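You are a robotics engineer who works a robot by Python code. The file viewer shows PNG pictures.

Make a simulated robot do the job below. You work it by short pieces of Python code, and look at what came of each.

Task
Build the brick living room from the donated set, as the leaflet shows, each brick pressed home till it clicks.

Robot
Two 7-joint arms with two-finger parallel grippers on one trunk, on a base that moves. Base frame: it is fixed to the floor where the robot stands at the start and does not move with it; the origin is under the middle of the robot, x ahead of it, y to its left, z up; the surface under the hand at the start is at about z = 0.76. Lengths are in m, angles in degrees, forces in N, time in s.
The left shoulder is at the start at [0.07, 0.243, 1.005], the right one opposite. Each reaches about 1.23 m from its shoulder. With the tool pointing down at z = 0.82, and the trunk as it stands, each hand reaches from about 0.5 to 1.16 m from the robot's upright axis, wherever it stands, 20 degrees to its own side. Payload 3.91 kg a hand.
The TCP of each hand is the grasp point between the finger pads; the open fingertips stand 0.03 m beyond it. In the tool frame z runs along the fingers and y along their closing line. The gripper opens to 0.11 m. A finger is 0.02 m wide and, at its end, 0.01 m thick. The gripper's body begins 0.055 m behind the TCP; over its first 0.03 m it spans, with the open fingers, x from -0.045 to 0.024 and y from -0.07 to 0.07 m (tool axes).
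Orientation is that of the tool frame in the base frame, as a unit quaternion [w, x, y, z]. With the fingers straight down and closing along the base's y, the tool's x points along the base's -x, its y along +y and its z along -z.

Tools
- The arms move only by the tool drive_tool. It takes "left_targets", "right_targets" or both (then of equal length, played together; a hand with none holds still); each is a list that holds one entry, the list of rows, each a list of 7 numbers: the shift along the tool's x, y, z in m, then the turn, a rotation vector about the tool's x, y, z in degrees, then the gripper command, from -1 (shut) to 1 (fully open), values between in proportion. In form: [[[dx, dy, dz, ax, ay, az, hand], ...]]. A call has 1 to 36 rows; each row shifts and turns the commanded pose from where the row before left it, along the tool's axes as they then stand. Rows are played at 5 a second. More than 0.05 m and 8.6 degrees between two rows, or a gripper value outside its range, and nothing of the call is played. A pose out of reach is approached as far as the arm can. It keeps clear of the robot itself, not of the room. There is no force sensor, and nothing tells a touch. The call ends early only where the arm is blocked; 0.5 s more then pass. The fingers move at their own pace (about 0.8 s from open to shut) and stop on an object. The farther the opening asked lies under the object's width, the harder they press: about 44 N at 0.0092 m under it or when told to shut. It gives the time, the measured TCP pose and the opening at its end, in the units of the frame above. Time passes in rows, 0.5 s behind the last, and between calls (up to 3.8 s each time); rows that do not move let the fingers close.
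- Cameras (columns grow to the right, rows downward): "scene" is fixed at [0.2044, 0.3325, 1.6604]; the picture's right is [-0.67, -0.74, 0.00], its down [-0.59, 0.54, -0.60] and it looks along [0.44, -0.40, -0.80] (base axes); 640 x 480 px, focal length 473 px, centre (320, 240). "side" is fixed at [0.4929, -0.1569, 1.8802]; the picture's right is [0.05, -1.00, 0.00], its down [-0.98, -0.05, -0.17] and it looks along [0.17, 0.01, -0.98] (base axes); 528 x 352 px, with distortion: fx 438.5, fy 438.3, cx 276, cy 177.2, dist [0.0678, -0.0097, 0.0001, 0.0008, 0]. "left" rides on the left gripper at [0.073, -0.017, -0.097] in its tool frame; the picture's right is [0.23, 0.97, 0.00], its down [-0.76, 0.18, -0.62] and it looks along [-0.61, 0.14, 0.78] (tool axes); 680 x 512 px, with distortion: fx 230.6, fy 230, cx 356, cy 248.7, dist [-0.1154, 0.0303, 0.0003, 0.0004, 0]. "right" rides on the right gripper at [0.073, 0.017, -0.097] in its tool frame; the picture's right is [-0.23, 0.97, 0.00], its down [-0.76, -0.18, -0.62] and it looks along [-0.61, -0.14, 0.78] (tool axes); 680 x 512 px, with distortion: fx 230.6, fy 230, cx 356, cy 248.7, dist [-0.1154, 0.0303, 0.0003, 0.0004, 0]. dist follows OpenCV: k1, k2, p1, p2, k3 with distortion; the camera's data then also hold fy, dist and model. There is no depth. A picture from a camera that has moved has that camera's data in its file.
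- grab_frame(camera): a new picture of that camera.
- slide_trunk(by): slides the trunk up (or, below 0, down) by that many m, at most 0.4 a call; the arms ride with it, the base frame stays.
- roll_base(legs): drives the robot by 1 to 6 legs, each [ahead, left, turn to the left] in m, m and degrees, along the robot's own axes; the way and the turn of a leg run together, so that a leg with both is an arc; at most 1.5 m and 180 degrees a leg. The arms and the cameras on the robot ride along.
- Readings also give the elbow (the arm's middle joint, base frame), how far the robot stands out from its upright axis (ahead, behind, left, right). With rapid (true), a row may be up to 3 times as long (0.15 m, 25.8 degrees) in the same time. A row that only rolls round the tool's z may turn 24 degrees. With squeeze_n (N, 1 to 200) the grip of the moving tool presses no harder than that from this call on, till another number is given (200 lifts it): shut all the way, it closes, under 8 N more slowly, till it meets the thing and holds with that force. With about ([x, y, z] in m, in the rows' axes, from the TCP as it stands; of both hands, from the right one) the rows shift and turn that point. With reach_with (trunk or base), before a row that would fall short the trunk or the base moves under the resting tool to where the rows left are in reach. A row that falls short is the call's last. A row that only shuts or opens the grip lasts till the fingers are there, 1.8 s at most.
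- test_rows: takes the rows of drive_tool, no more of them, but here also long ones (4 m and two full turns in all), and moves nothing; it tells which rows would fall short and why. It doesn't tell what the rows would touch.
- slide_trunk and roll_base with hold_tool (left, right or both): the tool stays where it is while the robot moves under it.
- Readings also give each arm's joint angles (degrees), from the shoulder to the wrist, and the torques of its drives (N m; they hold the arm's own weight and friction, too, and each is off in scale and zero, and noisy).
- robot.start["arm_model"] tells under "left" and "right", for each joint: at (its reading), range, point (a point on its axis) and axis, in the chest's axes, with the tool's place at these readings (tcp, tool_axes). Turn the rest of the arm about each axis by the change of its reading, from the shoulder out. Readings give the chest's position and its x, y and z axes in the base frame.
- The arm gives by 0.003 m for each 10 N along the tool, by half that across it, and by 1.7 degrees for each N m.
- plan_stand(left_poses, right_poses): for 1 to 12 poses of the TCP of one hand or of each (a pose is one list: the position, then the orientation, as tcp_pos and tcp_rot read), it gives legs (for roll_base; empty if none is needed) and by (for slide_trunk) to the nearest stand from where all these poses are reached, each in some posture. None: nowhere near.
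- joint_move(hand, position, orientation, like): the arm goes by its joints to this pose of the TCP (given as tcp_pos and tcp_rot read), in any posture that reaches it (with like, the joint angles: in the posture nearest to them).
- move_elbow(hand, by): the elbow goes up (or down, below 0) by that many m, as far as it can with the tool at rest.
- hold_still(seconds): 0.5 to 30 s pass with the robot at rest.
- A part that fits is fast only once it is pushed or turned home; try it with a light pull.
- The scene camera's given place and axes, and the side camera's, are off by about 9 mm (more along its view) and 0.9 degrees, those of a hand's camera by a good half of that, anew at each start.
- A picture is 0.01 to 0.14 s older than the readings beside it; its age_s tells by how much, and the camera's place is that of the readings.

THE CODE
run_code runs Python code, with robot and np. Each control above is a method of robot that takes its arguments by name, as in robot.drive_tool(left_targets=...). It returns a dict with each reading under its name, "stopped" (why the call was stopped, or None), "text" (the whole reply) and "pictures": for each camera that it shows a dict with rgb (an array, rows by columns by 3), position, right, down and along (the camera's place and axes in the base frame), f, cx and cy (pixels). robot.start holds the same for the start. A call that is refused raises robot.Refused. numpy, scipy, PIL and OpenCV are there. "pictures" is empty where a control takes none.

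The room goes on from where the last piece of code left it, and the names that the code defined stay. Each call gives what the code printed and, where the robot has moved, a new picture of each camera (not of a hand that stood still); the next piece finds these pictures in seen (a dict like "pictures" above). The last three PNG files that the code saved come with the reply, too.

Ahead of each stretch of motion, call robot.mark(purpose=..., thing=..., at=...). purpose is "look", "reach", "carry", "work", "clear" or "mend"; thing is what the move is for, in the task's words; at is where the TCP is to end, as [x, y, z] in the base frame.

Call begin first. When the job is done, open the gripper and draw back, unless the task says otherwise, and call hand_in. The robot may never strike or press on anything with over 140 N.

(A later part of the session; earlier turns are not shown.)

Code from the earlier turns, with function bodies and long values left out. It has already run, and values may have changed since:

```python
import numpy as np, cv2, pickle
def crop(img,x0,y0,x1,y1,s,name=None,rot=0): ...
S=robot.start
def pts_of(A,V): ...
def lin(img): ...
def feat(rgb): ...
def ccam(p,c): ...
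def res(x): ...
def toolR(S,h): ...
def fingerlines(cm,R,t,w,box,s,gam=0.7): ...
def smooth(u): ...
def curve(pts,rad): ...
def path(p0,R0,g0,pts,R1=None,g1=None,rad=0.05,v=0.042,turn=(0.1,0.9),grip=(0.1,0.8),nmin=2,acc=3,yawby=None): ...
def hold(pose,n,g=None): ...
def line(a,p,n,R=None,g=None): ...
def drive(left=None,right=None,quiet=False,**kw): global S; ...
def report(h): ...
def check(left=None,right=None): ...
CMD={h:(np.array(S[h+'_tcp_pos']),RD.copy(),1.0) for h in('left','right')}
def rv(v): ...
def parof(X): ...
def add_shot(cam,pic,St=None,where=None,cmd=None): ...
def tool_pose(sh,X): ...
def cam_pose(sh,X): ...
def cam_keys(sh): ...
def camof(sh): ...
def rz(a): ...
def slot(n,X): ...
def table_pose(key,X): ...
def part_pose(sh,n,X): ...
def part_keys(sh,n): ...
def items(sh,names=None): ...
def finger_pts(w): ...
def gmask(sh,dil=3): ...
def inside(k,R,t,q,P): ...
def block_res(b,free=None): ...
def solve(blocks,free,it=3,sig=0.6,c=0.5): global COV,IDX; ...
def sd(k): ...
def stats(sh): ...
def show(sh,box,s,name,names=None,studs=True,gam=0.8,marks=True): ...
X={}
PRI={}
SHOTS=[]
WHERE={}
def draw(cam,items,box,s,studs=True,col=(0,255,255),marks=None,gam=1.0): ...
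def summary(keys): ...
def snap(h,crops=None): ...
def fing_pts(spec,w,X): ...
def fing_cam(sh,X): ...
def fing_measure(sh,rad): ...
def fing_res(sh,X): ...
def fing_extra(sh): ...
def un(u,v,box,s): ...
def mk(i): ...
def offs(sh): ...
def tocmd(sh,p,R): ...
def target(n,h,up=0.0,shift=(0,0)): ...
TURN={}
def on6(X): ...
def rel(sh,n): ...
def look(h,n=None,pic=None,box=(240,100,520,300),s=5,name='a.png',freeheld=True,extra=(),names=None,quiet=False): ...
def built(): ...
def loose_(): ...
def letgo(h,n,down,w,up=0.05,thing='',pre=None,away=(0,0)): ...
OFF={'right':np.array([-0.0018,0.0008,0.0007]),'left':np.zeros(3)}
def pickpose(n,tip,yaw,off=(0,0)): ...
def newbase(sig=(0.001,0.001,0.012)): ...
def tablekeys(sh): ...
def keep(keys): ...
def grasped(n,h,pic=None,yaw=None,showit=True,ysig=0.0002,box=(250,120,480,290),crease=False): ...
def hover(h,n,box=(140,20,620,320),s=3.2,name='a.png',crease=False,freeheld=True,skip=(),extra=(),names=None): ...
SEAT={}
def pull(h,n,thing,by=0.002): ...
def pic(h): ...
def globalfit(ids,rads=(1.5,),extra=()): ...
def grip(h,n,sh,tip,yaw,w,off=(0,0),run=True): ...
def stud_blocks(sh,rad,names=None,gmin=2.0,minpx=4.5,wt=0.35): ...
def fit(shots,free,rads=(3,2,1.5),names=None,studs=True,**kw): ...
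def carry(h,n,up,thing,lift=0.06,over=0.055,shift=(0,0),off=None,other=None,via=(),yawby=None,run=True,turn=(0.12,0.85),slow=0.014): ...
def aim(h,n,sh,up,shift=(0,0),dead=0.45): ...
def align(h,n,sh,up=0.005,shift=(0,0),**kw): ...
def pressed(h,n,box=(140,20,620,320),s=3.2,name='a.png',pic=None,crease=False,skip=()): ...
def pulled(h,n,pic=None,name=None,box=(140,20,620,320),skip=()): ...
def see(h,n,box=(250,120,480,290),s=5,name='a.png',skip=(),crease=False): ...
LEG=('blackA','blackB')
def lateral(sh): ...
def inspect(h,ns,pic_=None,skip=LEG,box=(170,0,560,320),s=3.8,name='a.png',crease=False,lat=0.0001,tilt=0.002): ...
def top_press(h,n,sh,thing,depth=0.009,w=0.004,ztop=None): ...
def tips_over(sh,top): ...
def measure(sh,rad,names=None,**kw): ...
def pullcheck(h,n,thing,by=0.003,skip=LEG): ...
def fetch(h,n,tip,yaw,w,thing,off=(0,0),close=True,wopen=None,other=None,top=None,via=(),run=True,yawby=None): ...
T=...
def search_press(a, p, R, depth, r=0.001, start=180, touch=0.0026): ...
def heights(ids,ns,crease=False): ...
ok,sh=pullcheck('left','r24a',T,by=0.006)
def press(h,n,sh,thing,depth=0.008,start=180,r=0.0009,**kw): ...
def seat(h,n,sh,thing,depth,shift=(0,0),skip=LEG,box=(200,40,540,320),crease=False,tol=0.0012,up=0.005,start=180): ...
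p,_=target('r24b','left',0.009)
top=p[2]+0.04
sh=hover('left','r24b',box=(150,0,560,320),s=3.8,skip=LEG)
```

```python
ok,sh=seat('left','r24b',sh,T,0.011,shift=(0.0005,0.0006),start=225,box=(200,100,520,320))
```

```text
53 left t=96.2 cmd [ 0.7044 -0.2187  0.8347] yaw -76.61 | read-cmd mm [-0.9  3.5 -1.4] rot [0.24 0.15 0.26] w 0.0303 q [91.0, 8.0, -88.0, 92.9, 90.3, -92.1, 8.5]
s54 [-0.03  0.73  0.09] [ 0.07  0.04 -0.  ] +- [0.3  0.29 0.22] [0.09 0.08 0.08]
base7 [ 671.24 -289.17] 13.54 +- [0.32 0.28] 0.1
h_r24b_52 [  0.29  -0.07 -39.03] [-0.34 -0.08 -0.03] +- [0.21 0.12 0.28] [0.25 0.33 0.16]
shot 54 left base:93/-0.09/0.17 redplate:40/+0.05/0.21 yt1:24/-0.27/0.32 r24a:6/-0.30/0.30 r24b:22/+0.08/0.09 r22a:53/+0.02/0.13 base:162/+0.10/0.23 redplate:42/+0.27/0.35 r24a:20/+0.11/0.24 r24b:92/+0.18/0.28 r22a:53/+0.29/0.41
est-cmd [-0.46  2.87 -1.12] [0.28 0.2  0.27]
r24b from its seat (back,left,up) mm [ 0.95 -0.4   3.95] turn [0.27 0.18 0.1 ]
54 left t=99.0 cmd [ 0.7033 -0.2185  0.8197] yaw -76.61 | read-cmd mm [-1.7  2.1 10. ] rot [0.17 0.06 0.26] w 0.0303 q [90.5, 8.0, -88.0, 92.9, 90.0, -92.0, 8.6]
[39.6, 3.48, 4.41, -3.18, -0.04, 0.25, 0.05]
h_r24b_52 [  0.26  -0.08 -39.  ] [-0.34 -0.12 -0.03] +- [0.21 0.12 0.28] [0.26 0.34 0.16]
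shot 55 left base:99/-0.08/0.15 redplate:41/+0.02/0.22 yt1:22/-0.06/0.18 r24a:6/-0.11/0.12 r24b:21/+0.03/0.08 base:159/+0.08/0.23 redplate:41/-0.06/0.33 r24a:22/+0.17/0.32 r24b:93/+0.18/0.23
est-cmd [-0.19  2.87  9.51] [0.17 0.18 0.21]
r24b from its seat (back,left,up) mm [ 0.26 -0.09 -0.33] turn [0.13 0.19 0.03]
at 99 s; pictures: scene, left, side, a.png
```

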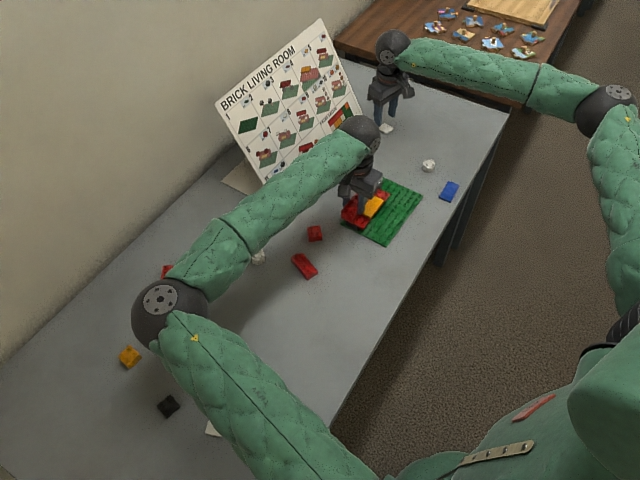

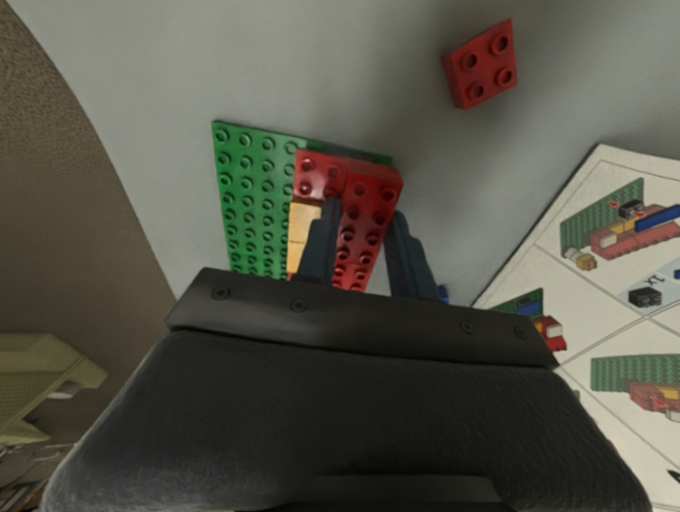

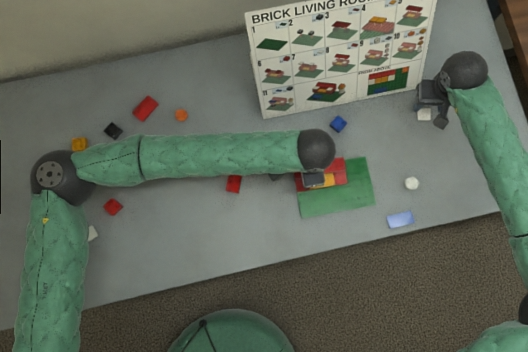

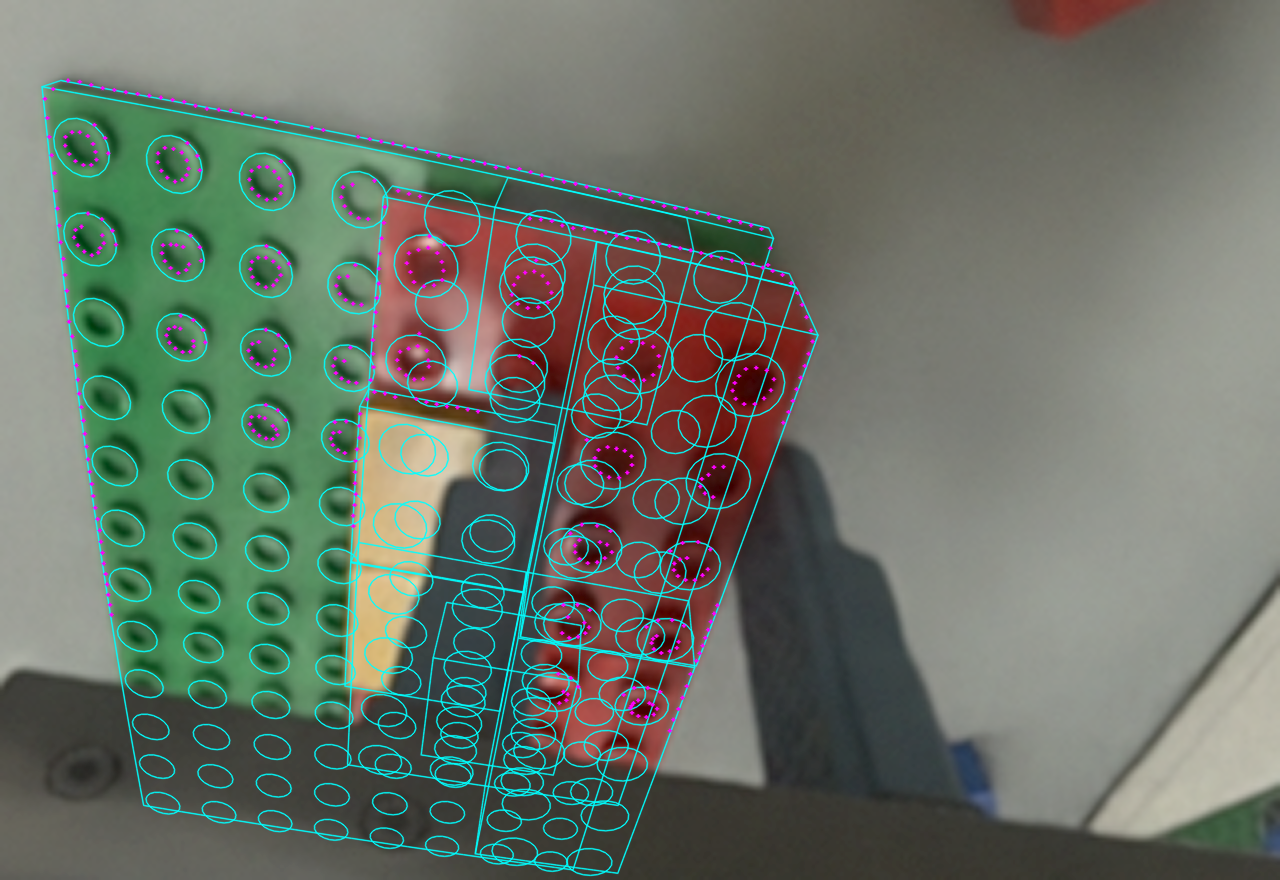

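```python
ok,sh=pullcheck('left','r24b',T,by=0.004)
if ok:
    letgo('left','r24b',sh['lift'],0.042,thing=T,up=0.04); newbase()
    T='small red brick (armrest)'; OFF['left']=np.array([-0.0008,0.0024,-0.0008])
    fetch('left','r22a',0.0105,0,0.032,T)
    sh=grasped('r22a','left',pic=pic('left'))
```

```text
55 left t=99.9 cmd [ 0.7033 -0.2185  0.8347] yaw -76.61 | read-cmd mm [-0.7  0.4 -1.6] rot [0.33 0.08 0.26] w 0.0303 q [90.8, 7.8, -87.7, 92.9, 90.1, -92.5, 8.7]
shot 56 left base:82/-0.06/0.32 redplate:44/+0.10/0.23 yt1:20/-0.05/0.31 r24a:6/-0.10/0.10 r24b:21/+0.05/0.11 base:165/+0.09/0.24 redplate:40/+0.18/0.31 r24a:24/+0.36/0.41 r24b:93/+0.19/0.24
r24b from its seat (back,left,up) mm [ 0.28 -0.13 -0.37] turn [0.23 0.24 0.02]
hand rose over the table by 4.70 +- 0.45 mm, over the model by -0.06 mm
HOLDS
56 left t=101.4 cmd [ 0.7033 -0.2185  0.87  ] yaw -76.61 | read-cmd mm [-2.9  3.8 -0.9] rot [ 0.03 -0.12 -0.32] w 0.0423 q [92.6, 8.2, -86.2, 93.3, 91.7, -93.8, 8.4]
rows 13 to [ 0.726  -0.1131  0.7999] yaw -34.5
57 left t=104.3 cmd [ 0.726  -0.1131  0.7999] yaw -34.48 | read-cmd mm [-1.5  2.6 -0.9] rot [ 0.18  0.18 -0.18] w 0.0305 q [89.0, 18.4, -89.6, 98.9, 88.6, -90.3, 45.9]
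before closing: part in hand [  1.3    0.39 -40.74] rel yaw 0.07
s57 [-0.5   0.29  0.55] [0.1  0.23 0.05] +- [0.32 0.3  0.11] [0.03 0.05 0.08]
h_r22a_57 [  1.97  -0.07 -40.86] [-0.06 -0.47 -0.01] +- [0.14 0.14 0.21] [0.2  0.22 0.21]
shot 57 left base:90/-0.04/0.10 blackA:26/+0.02/0.21 redplate:56/-0.05/0.14 yt1:17/-0.04/0.15 yt2:18/-0.46/0.46 r24a:9/+0.32/0.32 r22a:36/+0.14/0.14 sl1:75/+0.09/0.11 orange:14/+0.10/0.14 base:36/+0.01/0.31 redplate:32/+0.19/0.37 r22a:42/+0.04/0.31 sl1:55/-0.02/0.31
est-cmd [-1.84  2.54 -0.52] tips over table 10.78
at 104 s; pictures: scene, left, side, g.png
```

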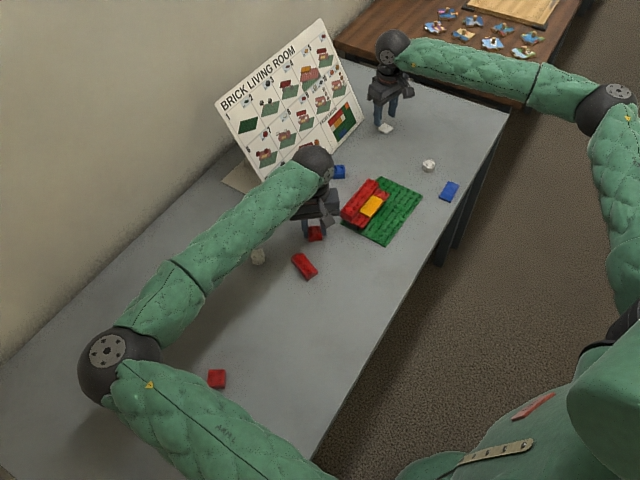

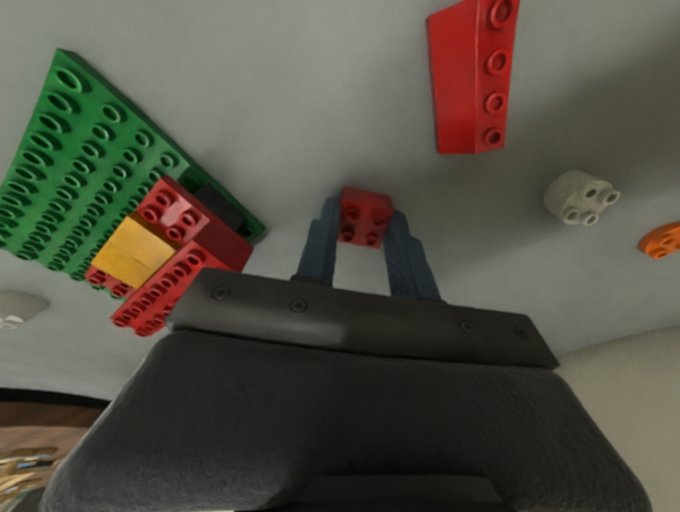

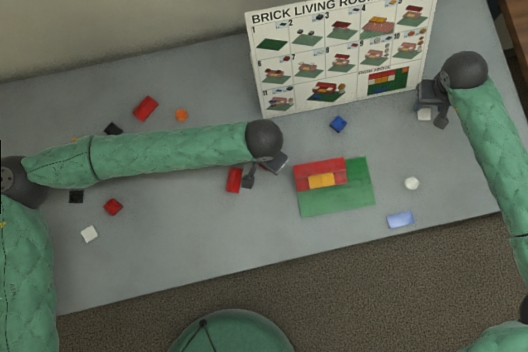

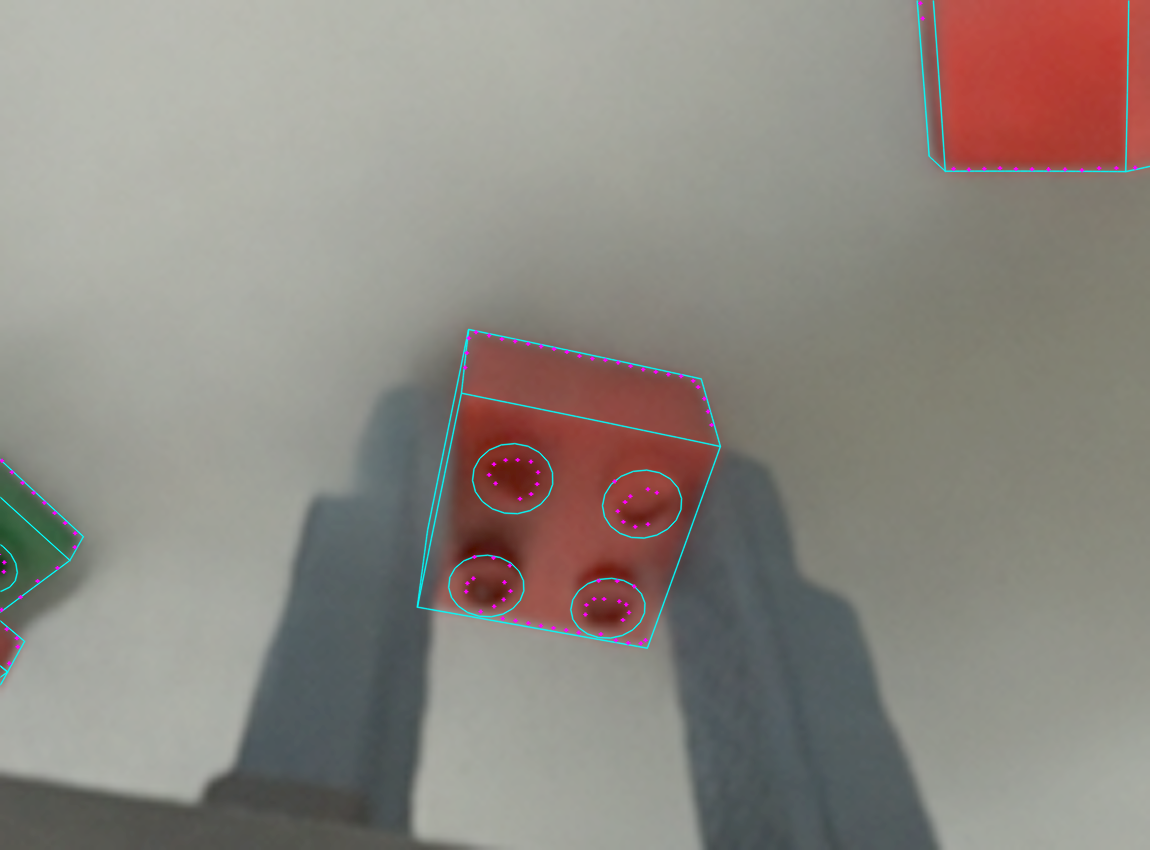

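```python
carry('left','r22a',0.009,T,lift=0.06,over=0.052,shift=(-0.004,-0.0015),turn=(0.15,0.8));
seen['left']=pic('left')
sh=hover('left','r22a',box=(150,0,640,320),s=3.2,skip=LEG)
```

```text
rows 14 to [ 0.6856 -0.3067  0.8412] yaw 13.2
58 left t=107.4 cmd [ 0.6856 -0.3067  0.8412] yaw 13.24 | read-cmd mm [-1.4  1.8 -0.4] rot [ 0.09  0.22 -0.03] w 0.0305 q [92.3, -1.0, -88.7, 85.7, 92.3, -91.1, 99.9]
s58 [ 0.08 -0.94  0.15] [-0.   -0.06 -0.02] +- [0.34 0.31 0.08] [0.03 0.07 0.05]
base8 [ 670.81 -289.36] 13.19 +- [0.33 0.29] 0.06
h_r22a_57 [  1.89  -0.05 -40.88] [-0.06 -0.43 -0.04] +- [0.26 0.15 0.34] [0.27 0.42 0.22]
shot 58 left base:167/+0.00/0.13 blackC:8/+0.00/0.10 redplate:62/-0.11/0.20 yt1:33/-0.18/0.25 yt2:13/-0.02/0.07 wt2:8/+0.07/0.34 r24a:9/+0.07/0.10 r24b:11/+0.28/0.28 r22a:4/-0.27/0.27 sl1:31/-0.08/0.13 sl2:3/-0.01/0.11 ybrick:7/+0.13/0.18 base:542/+0.06/0.39 r24a:39/+0.39/0.68 r22a:43/+0.12/0.21
est-cmd [-0.57  0.97 -0.29] [0.08 0.16 0.  ]
r22a from its seat (back,left,up) mm [-4.39 -3.09  9.48] turn [0.11 0.17 0.02]
at 107 s; pictures: scene, left, side, a.png
```

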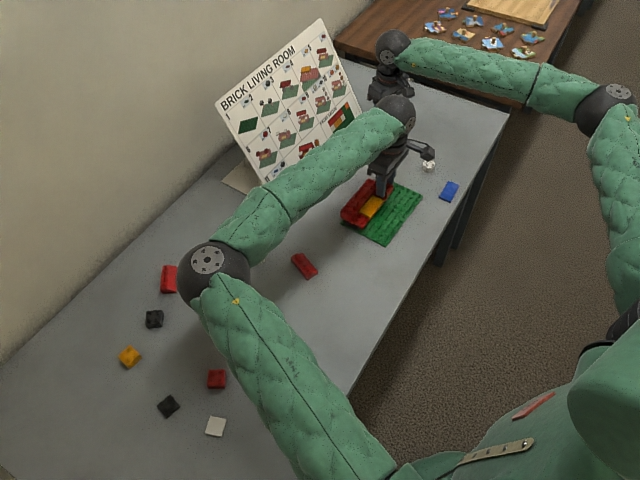

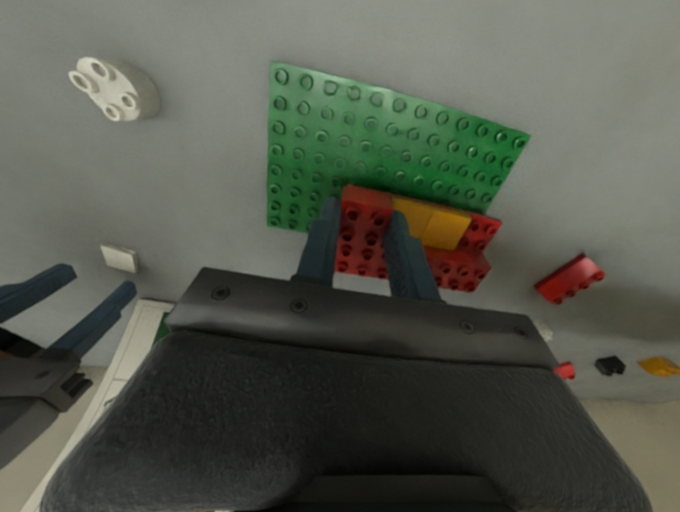

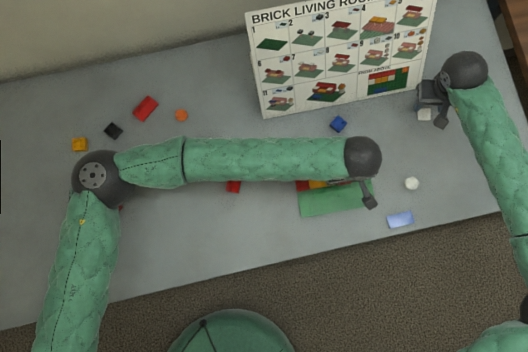

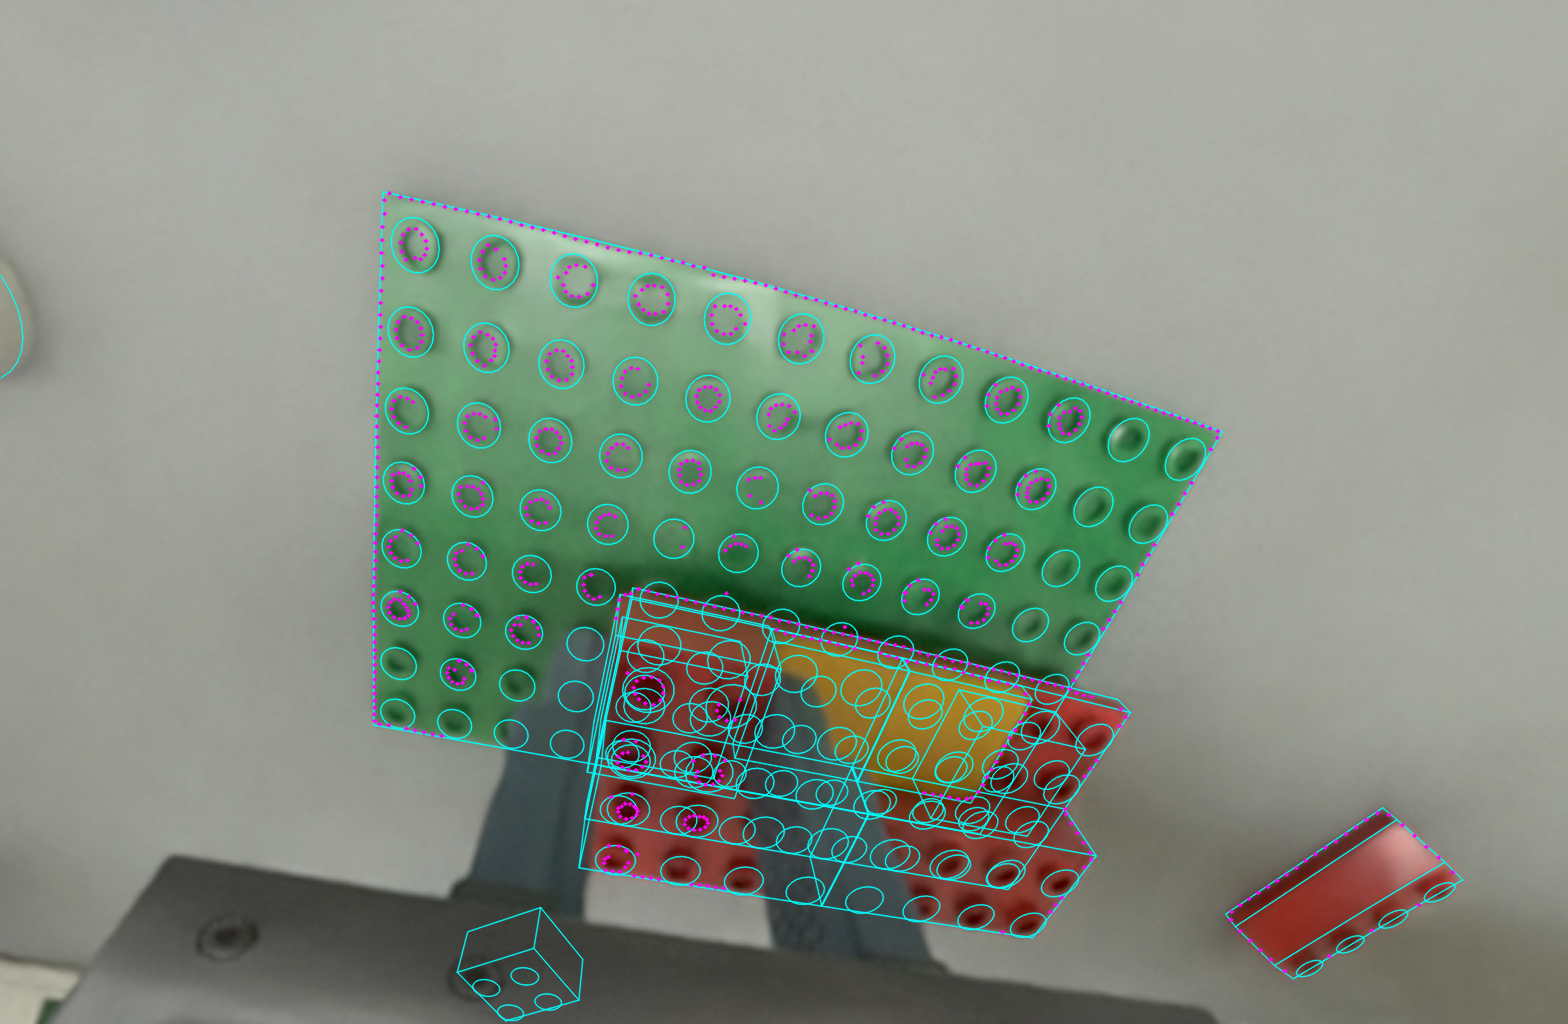

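```python
ok,sh=seat('left','r22a',sh,T,0.008,shift=(-0.0006,-0.0006),start=45,box=(250,120,520,320))
```

```text
59 left t=108.2 cmd [ 0.6888 -0.3034  0.8368] yaw 13.24 | read-cmd mm [-0.5  1.1 -1. ] rot [0.09 0.22 0.08] w 0.0305 q [92.0, -0.8, -89.5, 85.5, 92.0, -90.4, 99.5]
s59 [-0.33 -0.68  0.36] [ 0.   -0.05 -0.03] +- [0.29 0.3  0.07] [0.03 0.06 0.04]
base8 [ 671.1  -289.15] 13.19 +- [0.28 0.28] 0.05
h_r22a_57 [  1.96  -0.06 -40.86] [-0.06 -0.48 -0.02] +- [0.27 0.15 0.34] [0.27 0.42 0.22]
shot 59 left base:171/+0.02/0.12 blackC:9/-0.12/0.16 redplate:63/-0.23/0.29 yt1:28/-0.32/0.39 yt2:16/+0.03/0.09 wt2:11/+0.06/0.18 r24a:8/+0.21/0.21 r24b:12/+0.16/0.16 r22a:3/+0.03/0.07 sl1:31/-0.03/0.10 sl2:3/+0.10/0.10 ybrick:6/+0.08/0.17 base:609/+0.05/0.37 r24a:41/+0.21/0.32 r22a:49/+0.10/0.24
est-cmd [-0.51  0.78 -1.34] [0.13 0.14 0.06]
r22a from its seat (back,left,up) mm [-0.83 -0.91  3.97] turn [0.15 0.1  0.09]
60 left t=110.7 cmd [ 0.6894 -0.3023  0.8248] yaw 13.24 | read-cmd mm [-1.9  1.2  6.8] rot [-0.   -0.02 -0.03] w 0.0305 q [91.6, -0.5, -89.6, 85.8, 91.4, -90.1, 99.6]
[44.92, 4.48, 7.75, -4.5, -0.23, -0.11, -0.05]
h_r22a_57 [  1.93  -0.05 -40.88] [-0.06 -0.48 -0.02] +- [0.27 0.15 0.34] [0.26 0.42 0.22]
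shot 60 left base:174/+0.05/0.14 redplate:64/-0.20/0.24 yt1:35/-0.24/0.28 yt2:16/+0.06/0.11 r24a:8/+0.25/0.25 r24b:11/+0.32/0.32 r22a:3/-0.55/0.55 base:629/+0.10/0.37 r24a:44/+0.26/0.64 r22a:46/+0.19/0.24
est-cmd [-0.41  0.96  6.3 ] [-0.07 -0.11  0.03]
r22a from its seat (back,left,up) mm [ 0.26 -0.02 -0.38] turn [-0.1  -0.1   0.05]
at 111 s; pictures: scene, left, side, a.png
```

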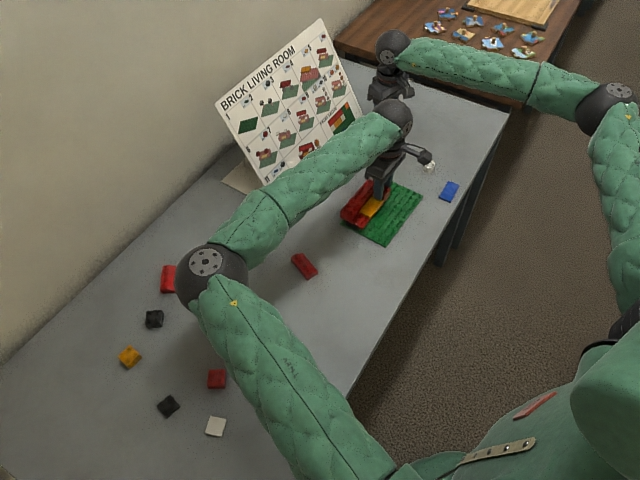

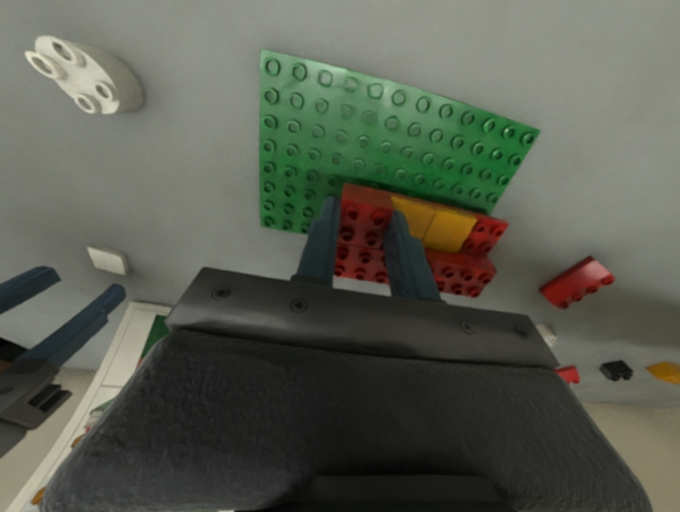

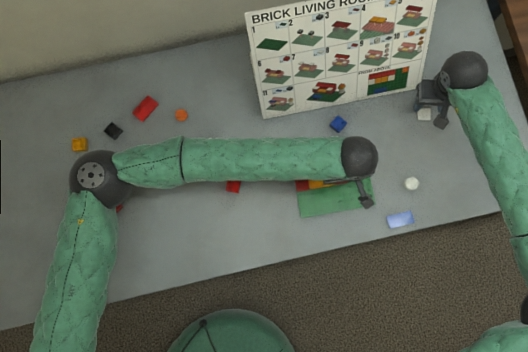

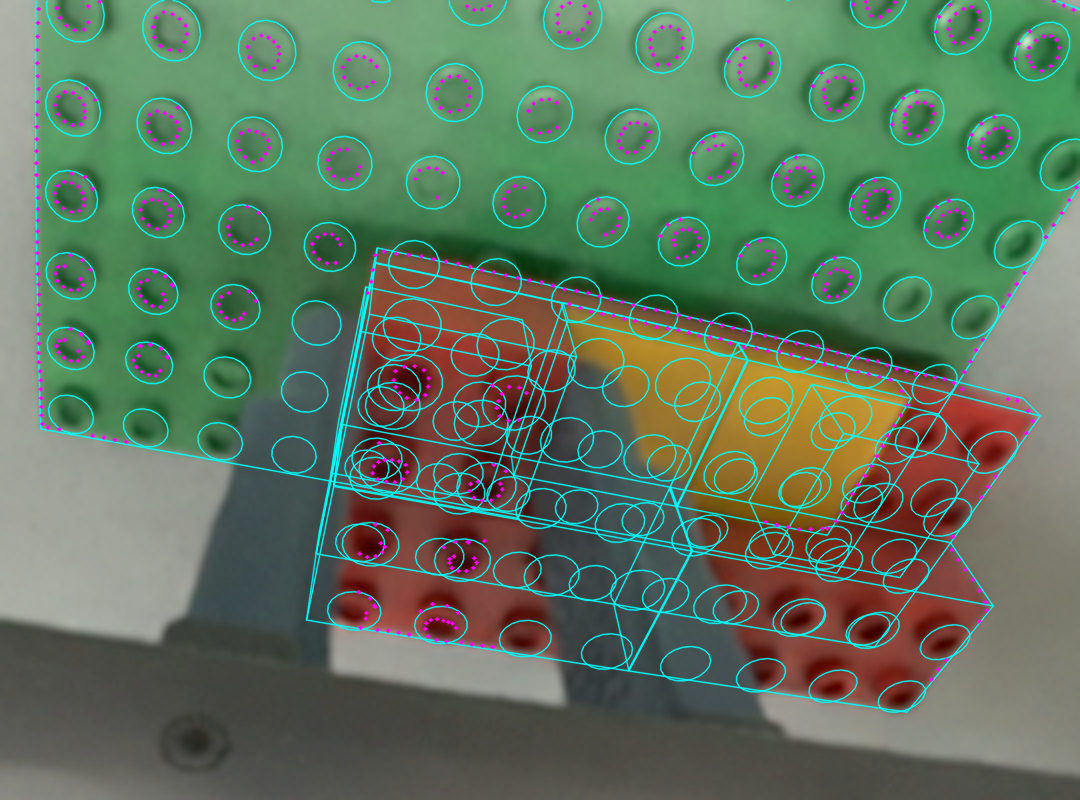

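```python
heights([58,59,60],['yt1','yt2','r24a','r24b'])
ok,sh=pullcheck('left','r22a',T,by=0.0035)
if ok:
    letgo('left','r22a',sh['lift'],0.042,thing=T,up=0.04); newbase()
    fetch('left','r22b',0.0105,90,0.032,T)
    sh=grasped('r22b','left',pic=pic('left'))
```

```text
d_yt1 dz 0.31 +- 0.14 mm tilt [ 0.24 -0.17] +- [0.52 0.43]
d_yt2 dz 0.03 +- 0.28 mm tilt [-0.01  0.  ] +- [0.52 0.57]
d_r24a dz -0.23 +- 0.17 mm tilt [-0.04 -0.03] +- [0.34 0.39]
d_r24b dz -0.27 +- 0.23 mm tilt [0.31 0.43] +- [0.53 0.46]
61 left t=111.6 cmd [ 0.6894 -0.3023  0.8363] yaw 13.24 | read-cmd mm [-2.   0.9 -1.8] rot [0.09 0.22 0.08] w 0.0305 q [91.7, -0.5, -89.2, 85.8, 91.8, -90.5, 99.6]
shot 61 left base:173/+0.03/0.13 redplate:63/-0.15/0.18 yt1:35/-0.14/0.19 yt2:16/-0.13/0.14 r24a:8/+0.18/0.18 r24b:11/+0.22/0.22 r22a:3/-0.40/0.40 base:629/+0.07/0.38 r24a:42/+0.25/0.52 r22a:49/+0.11/0.31
r22a from its seat (back,left,up) mm [ 0.26  0.   -0.34] turn [-0.01 -0.04  0.08]
hand rose over the table by 3.85 +- 0.21 mm, over the model by 0.03 mm
HOLDS
62 left t=113.0 cmd [ 0.6894 -0.3023  0.8724] yaw 13.24 | read-cmd mm [-2.8  2.8 -2. ] rot [-0.04  0.32 -0.03] w 0.0422 q [94.4, -0.5, -87.9, 85.5, 94.4, -92.1, 99.5]
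rows 22 to [0.589  0.2633 0.7999] yaw 50.5
63 left t=117.9 cmd [0.589  0.2633 0.7999] yaw 50.54 | read-cmd mm [-1.4  3.6 -0.6] rot [0.11 0.31 0.03] w 0.0303 q [89.0, 63.5, -90.1, 129.8, 88.8, -89.5, 116.8]
before closing: part in hand [ -0.26  -1.7  -40.37] rel yaw 0.01
s62 [-0.55 -0.32 -0.29] [ 0.01  0.04 -0.04] +- [0.39 0.38 0.28] [0.11 0.07 0.08]
h_r22b_62 [ 2.000e-01 -3.000e-02 -4.049e+01] [-0.26 -0.06  0.01] +- [0.18 0.14 0.31] [0.21 0.24 0.21]
shot 62 left wt1:36/+0.09/0.12 r22b:37/+0.06/0.15 sl2:34/+0.16/0.18 r22b:43/+0.02/0.28
est-cmd [-1.75  3.54 -0.85] tips over table 10.45
at 118 s; pictures: scene, left, side, g.png
```

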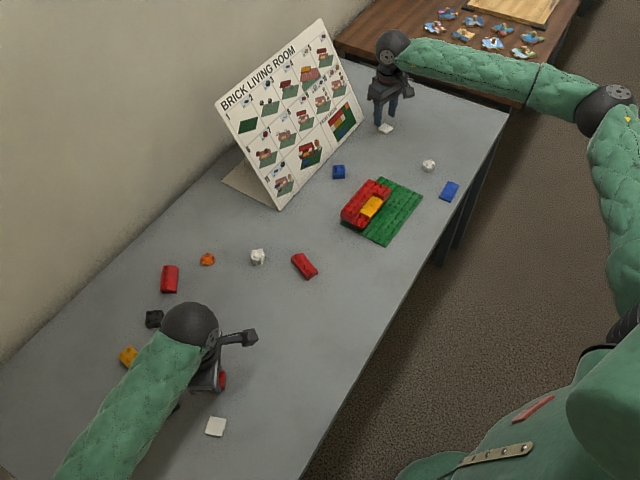

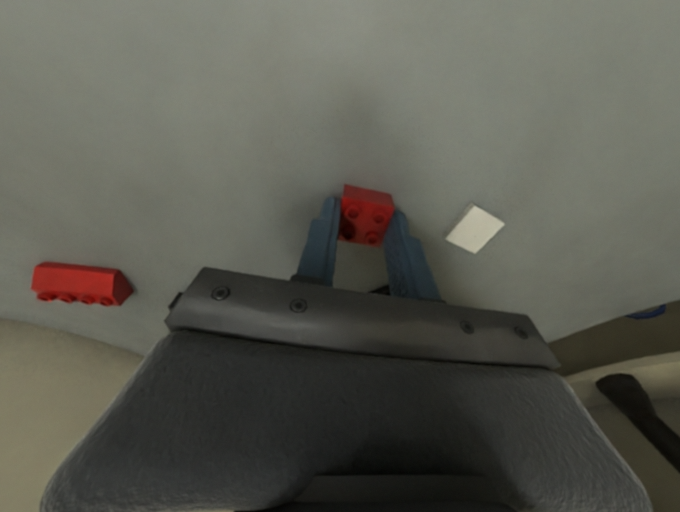

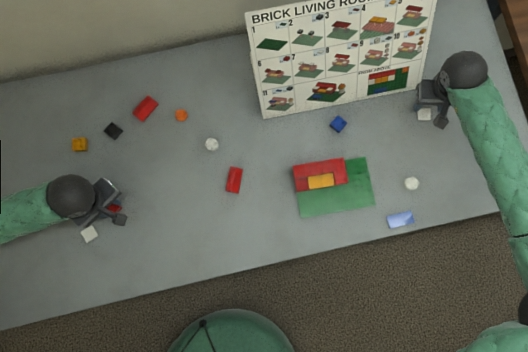

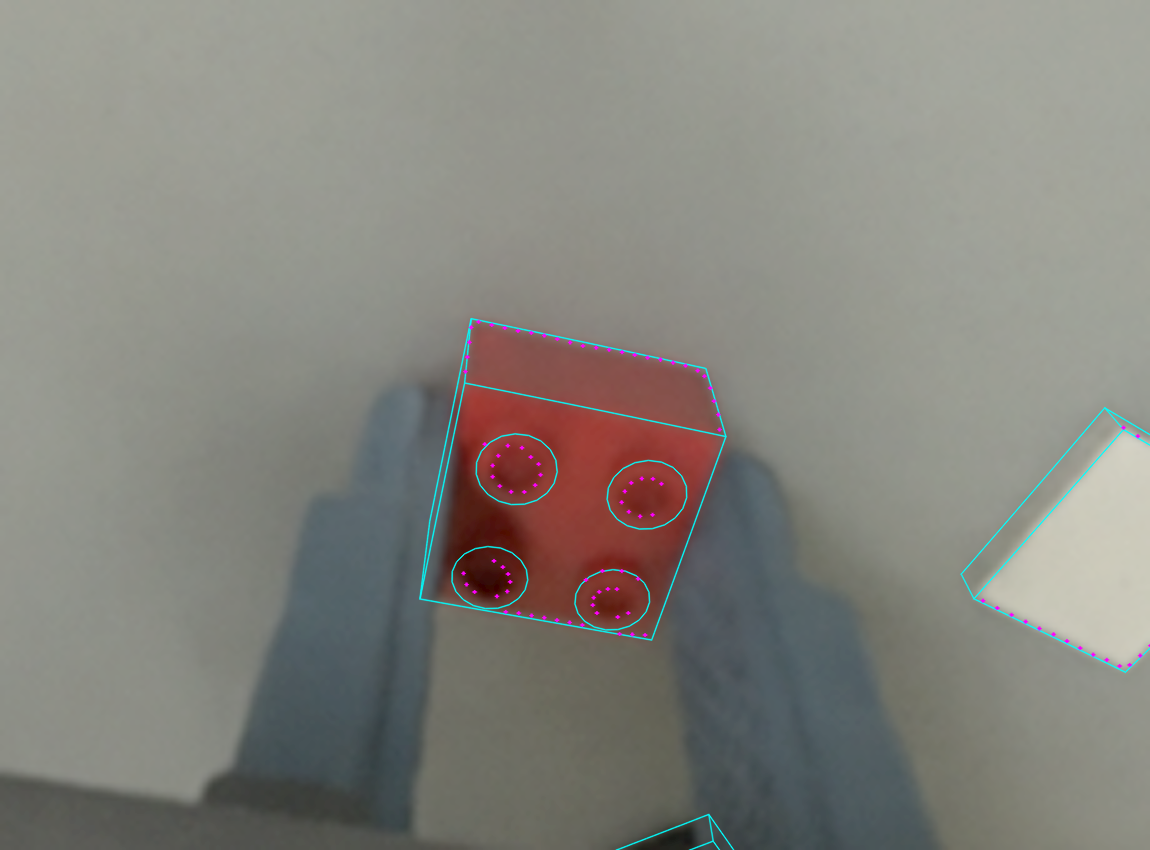

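```python
def setturn(n,tool): TURN[n]=tool+WHERE[n][3]
setturn('r22b',0)
carry('left','r22b',0.009,T,lift=0.06,over=0.05,shift=(-0.004,0.002),turn=(0.15,0.8));
seen['left']=pic('left')
sh=hover('left','r22b',box=(50,0,540,320),s=3.2,skip=LEG)
```

```text
rows 20 to [ 0.6647 -0.2092  0.8409] yaw 13.2
64 left t=122.2 cmd [ 0.6647 -0.2092  0.8409] yaw 13.18 | read-cmd mm [-1.6  2.8  0.6] rot [0.2  0.04 0.26] w 0.0303 q [92.5, 9.4, -89.1, 98.6, 92.2, -91.0, 102.6]
s63 [ 0.21 -0.78 -0.58] [-0.07 -0.03  0.02] +- [0.39 0.39 0.08] [0.03 0.06 0.06]
base9 [ 670.54 -288.24] 13.23 +- [0.44 0.37] 0.07
h_r22b_62 [  0.21  -0.05 -40.51] [-0.24 -0.07  0.01] +- [0.23 0.15 0.33] [0.27 0.41 0.22]
shot 63 left base:144/-0.04/0.17 blackC:7/+0.04/0.09 redplate:66/-0.29/0.30 yt1:19/+0.15/0.21 yt2:46/-0.02/0.14 wt2:6/+0.61/1.10 r24a:21/+0.02/0.08 r24b:18/+0.15/0.15 r22a:17/-0.09/0.17 r22b:9/-0.10/0.23 sl1:46/+0.05/0.14 ybrick:9/+0.03/0.19 base:382/+0.07/0.31 r24a:40/+0.05/0.18 r24b:33/+0.26/0.54 r22a:61/+0.15/0.24 r22b:43/+0.26/0.33
est-cmd [-0.72  1.76 -0.38] [0.08 0.   0.26]
r22b from its seat (back,left,up) mm [-3.67  0.37  9.4 ] turn [ 0.1  -0.02  0.21]
at 122 s; pictures: scene, left, side, a.png
```

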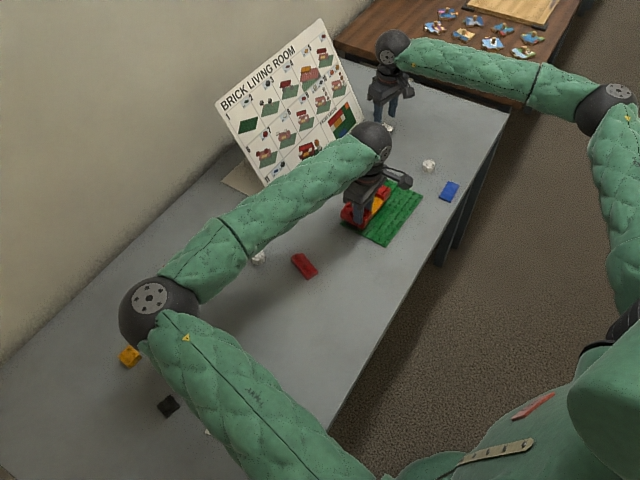

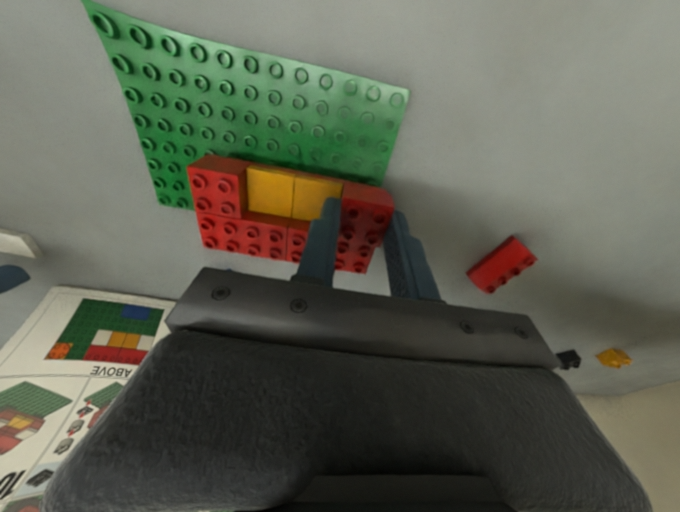

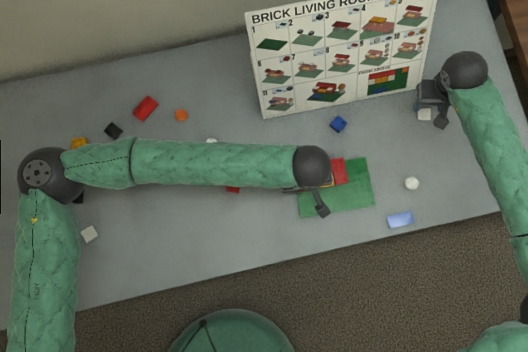

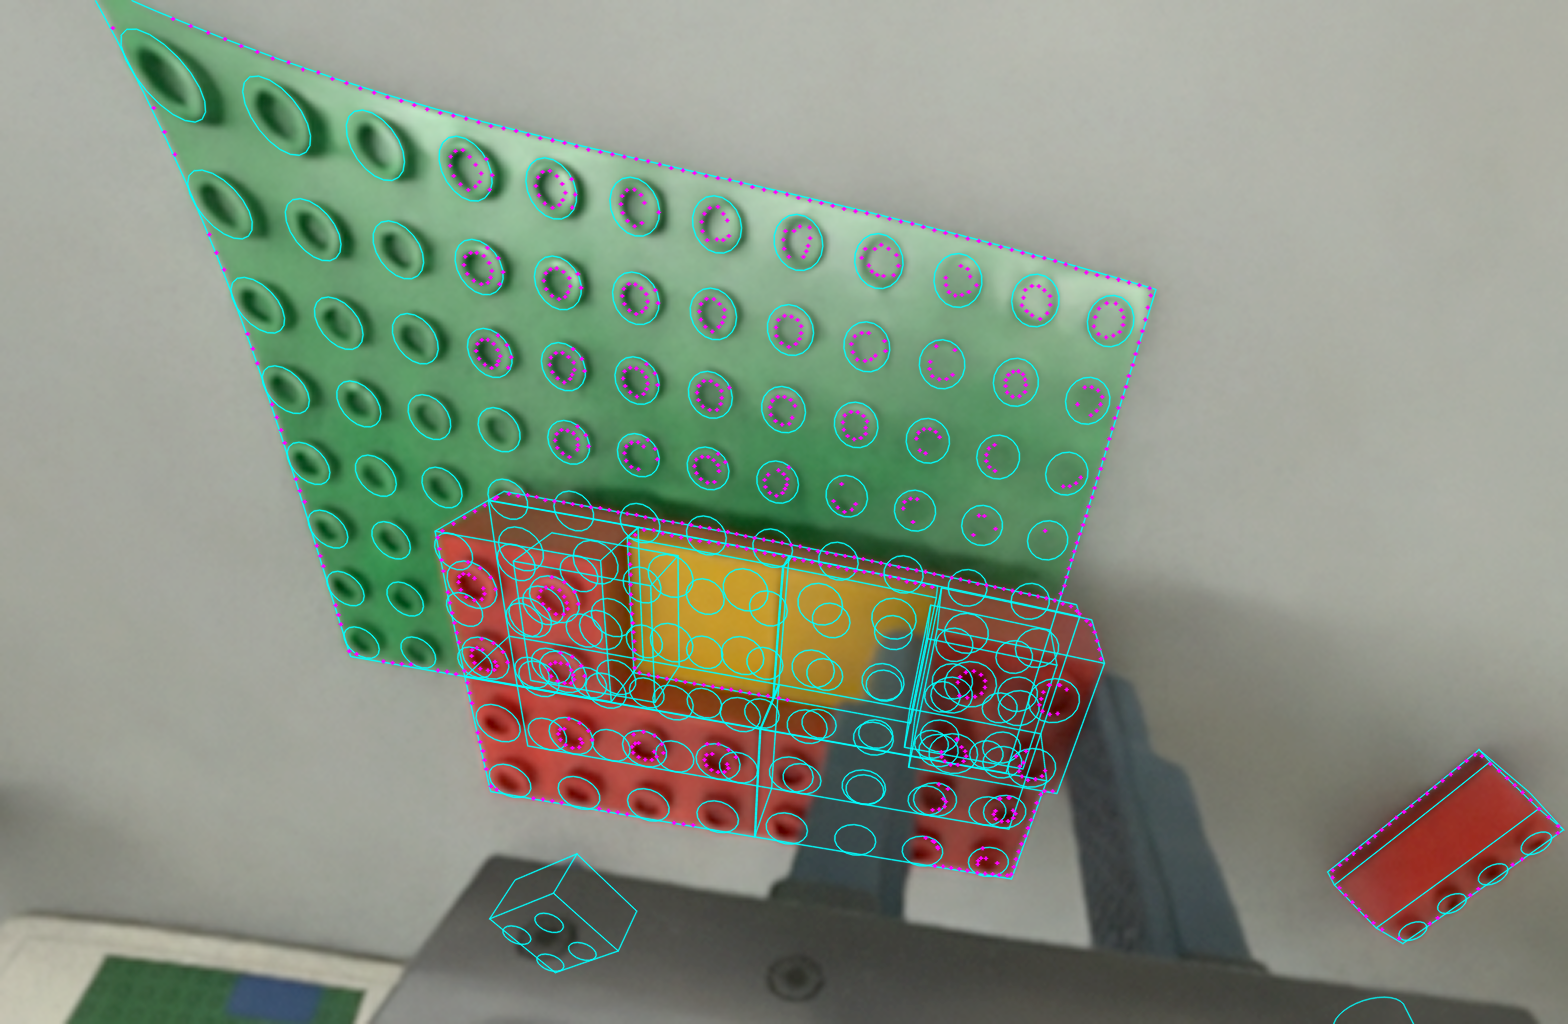

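```python
ok,sh=seat('left','r22b',sh,T,0.008,shift=(-0.0006,0.0009),start=-45,box=(160,120,440,320),up=0.0053)
crop(sh['p']['rgb'],220,145,360,245,10,'b.png');
```

```text
65 left t=122.9 cmd [ 0.6676 -0.208   0.8368] yaw 13.18 | read-cmd mm [-1.   2.8 -0.6] rot [0.2  0.04 0.26] w 0.0303 q [92.3, 9.6, -89.3, 98.4, 92.0, -90.9, 102.2]
s64 [-0.19  0.52  0.63] [-0.06 -0.03 -0.  ] +- [0.3  0.3  0.07] [0.03 0.06 0.05]
base9 [ 670.54 -288.38] 13.25 +- [0.33 0.28] 0.06
h_r22b_62 [  0.19  -0.05 -40.49] [-0.23 -0.12  0.  ] +- [0.23 0.14 0.33] [0.26 0.41 0.22]
shot 64 left base:136/+0.02/0.14 blackC:7/-0.06/0.12 redplate:69/-0.20/0.23 yt1:24/-0.14/0.33 yt2:48/-0.13/0.19 wt2:4/+0.79/0.79 r24a:22/-0.00/0.10 r24b:18/+0.20/0.20 r22a:17/-0.12/0.27 r22b:8/-0.08/0.18 sl1:46/+0.01/0.13 ybrick:9/-0.08/0.13 base:401/+0.04/0.31 r24a:46/-0.09/0.18 r24b:34/+0.16/0.41 r22a:55/+0.13/0.19 r22b:45/+0.21/0.36
est-cmd [-0.31  2.37 -0.08] [0.1  0.01 0.26]
r22b from its seat (back,left,up) mm [-0.03  1.56  5.62] turn [ 0.13 -0.07  0.19]
66 left t=125.8 cmd [ 0.668  -0.2095  0.8231] yaw 13.18 | read-cmd mm [-2.   2.2  7.7] rot [0.07 0.15 0.14] w 0.0303 q [91.8, 9.4, -89.9, 98.1, 91.5, -90.2, 102.1]
[45.88, 3.63, 8.45, -5.16, -0.59, 0.69, 0.09]
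h_r22b_62 [ 1.500e-01 -3.000e-02 -4.052e+01] [-0.26 -0.04  0.01] +- [0.25 0.15 0.34] [0.27 0.42 0.23]
shot 65 left base:145/+0.01/0.16 redplate:70/-0.25/0.25 yt1:21/+0.04/0.12 yt2:49/+0.09/0.18 r24a:9/-0.00/0.07 r24b:19/+0.14/0.14 r22a:17/-0.10/0.27 r22b:5/-0.13/0.13 base:438/+0.05/0.25 r24a:46/+0.07/0.20 r24b:43/+0.13/0.46 r22a:54/+0.15/0.18 r22b:42/+0.50/0.52
est-cmd [-0.2   2.61  7.65] [ 0.01 -0.   -0.05]
r22b from its seat (back,left,up) mm [ 0.12  0.16 -0.29] turn [ 0.02  0.02 -0.1 ]
at 126 s; pictures: scene, left, side, a.png, b.png
```

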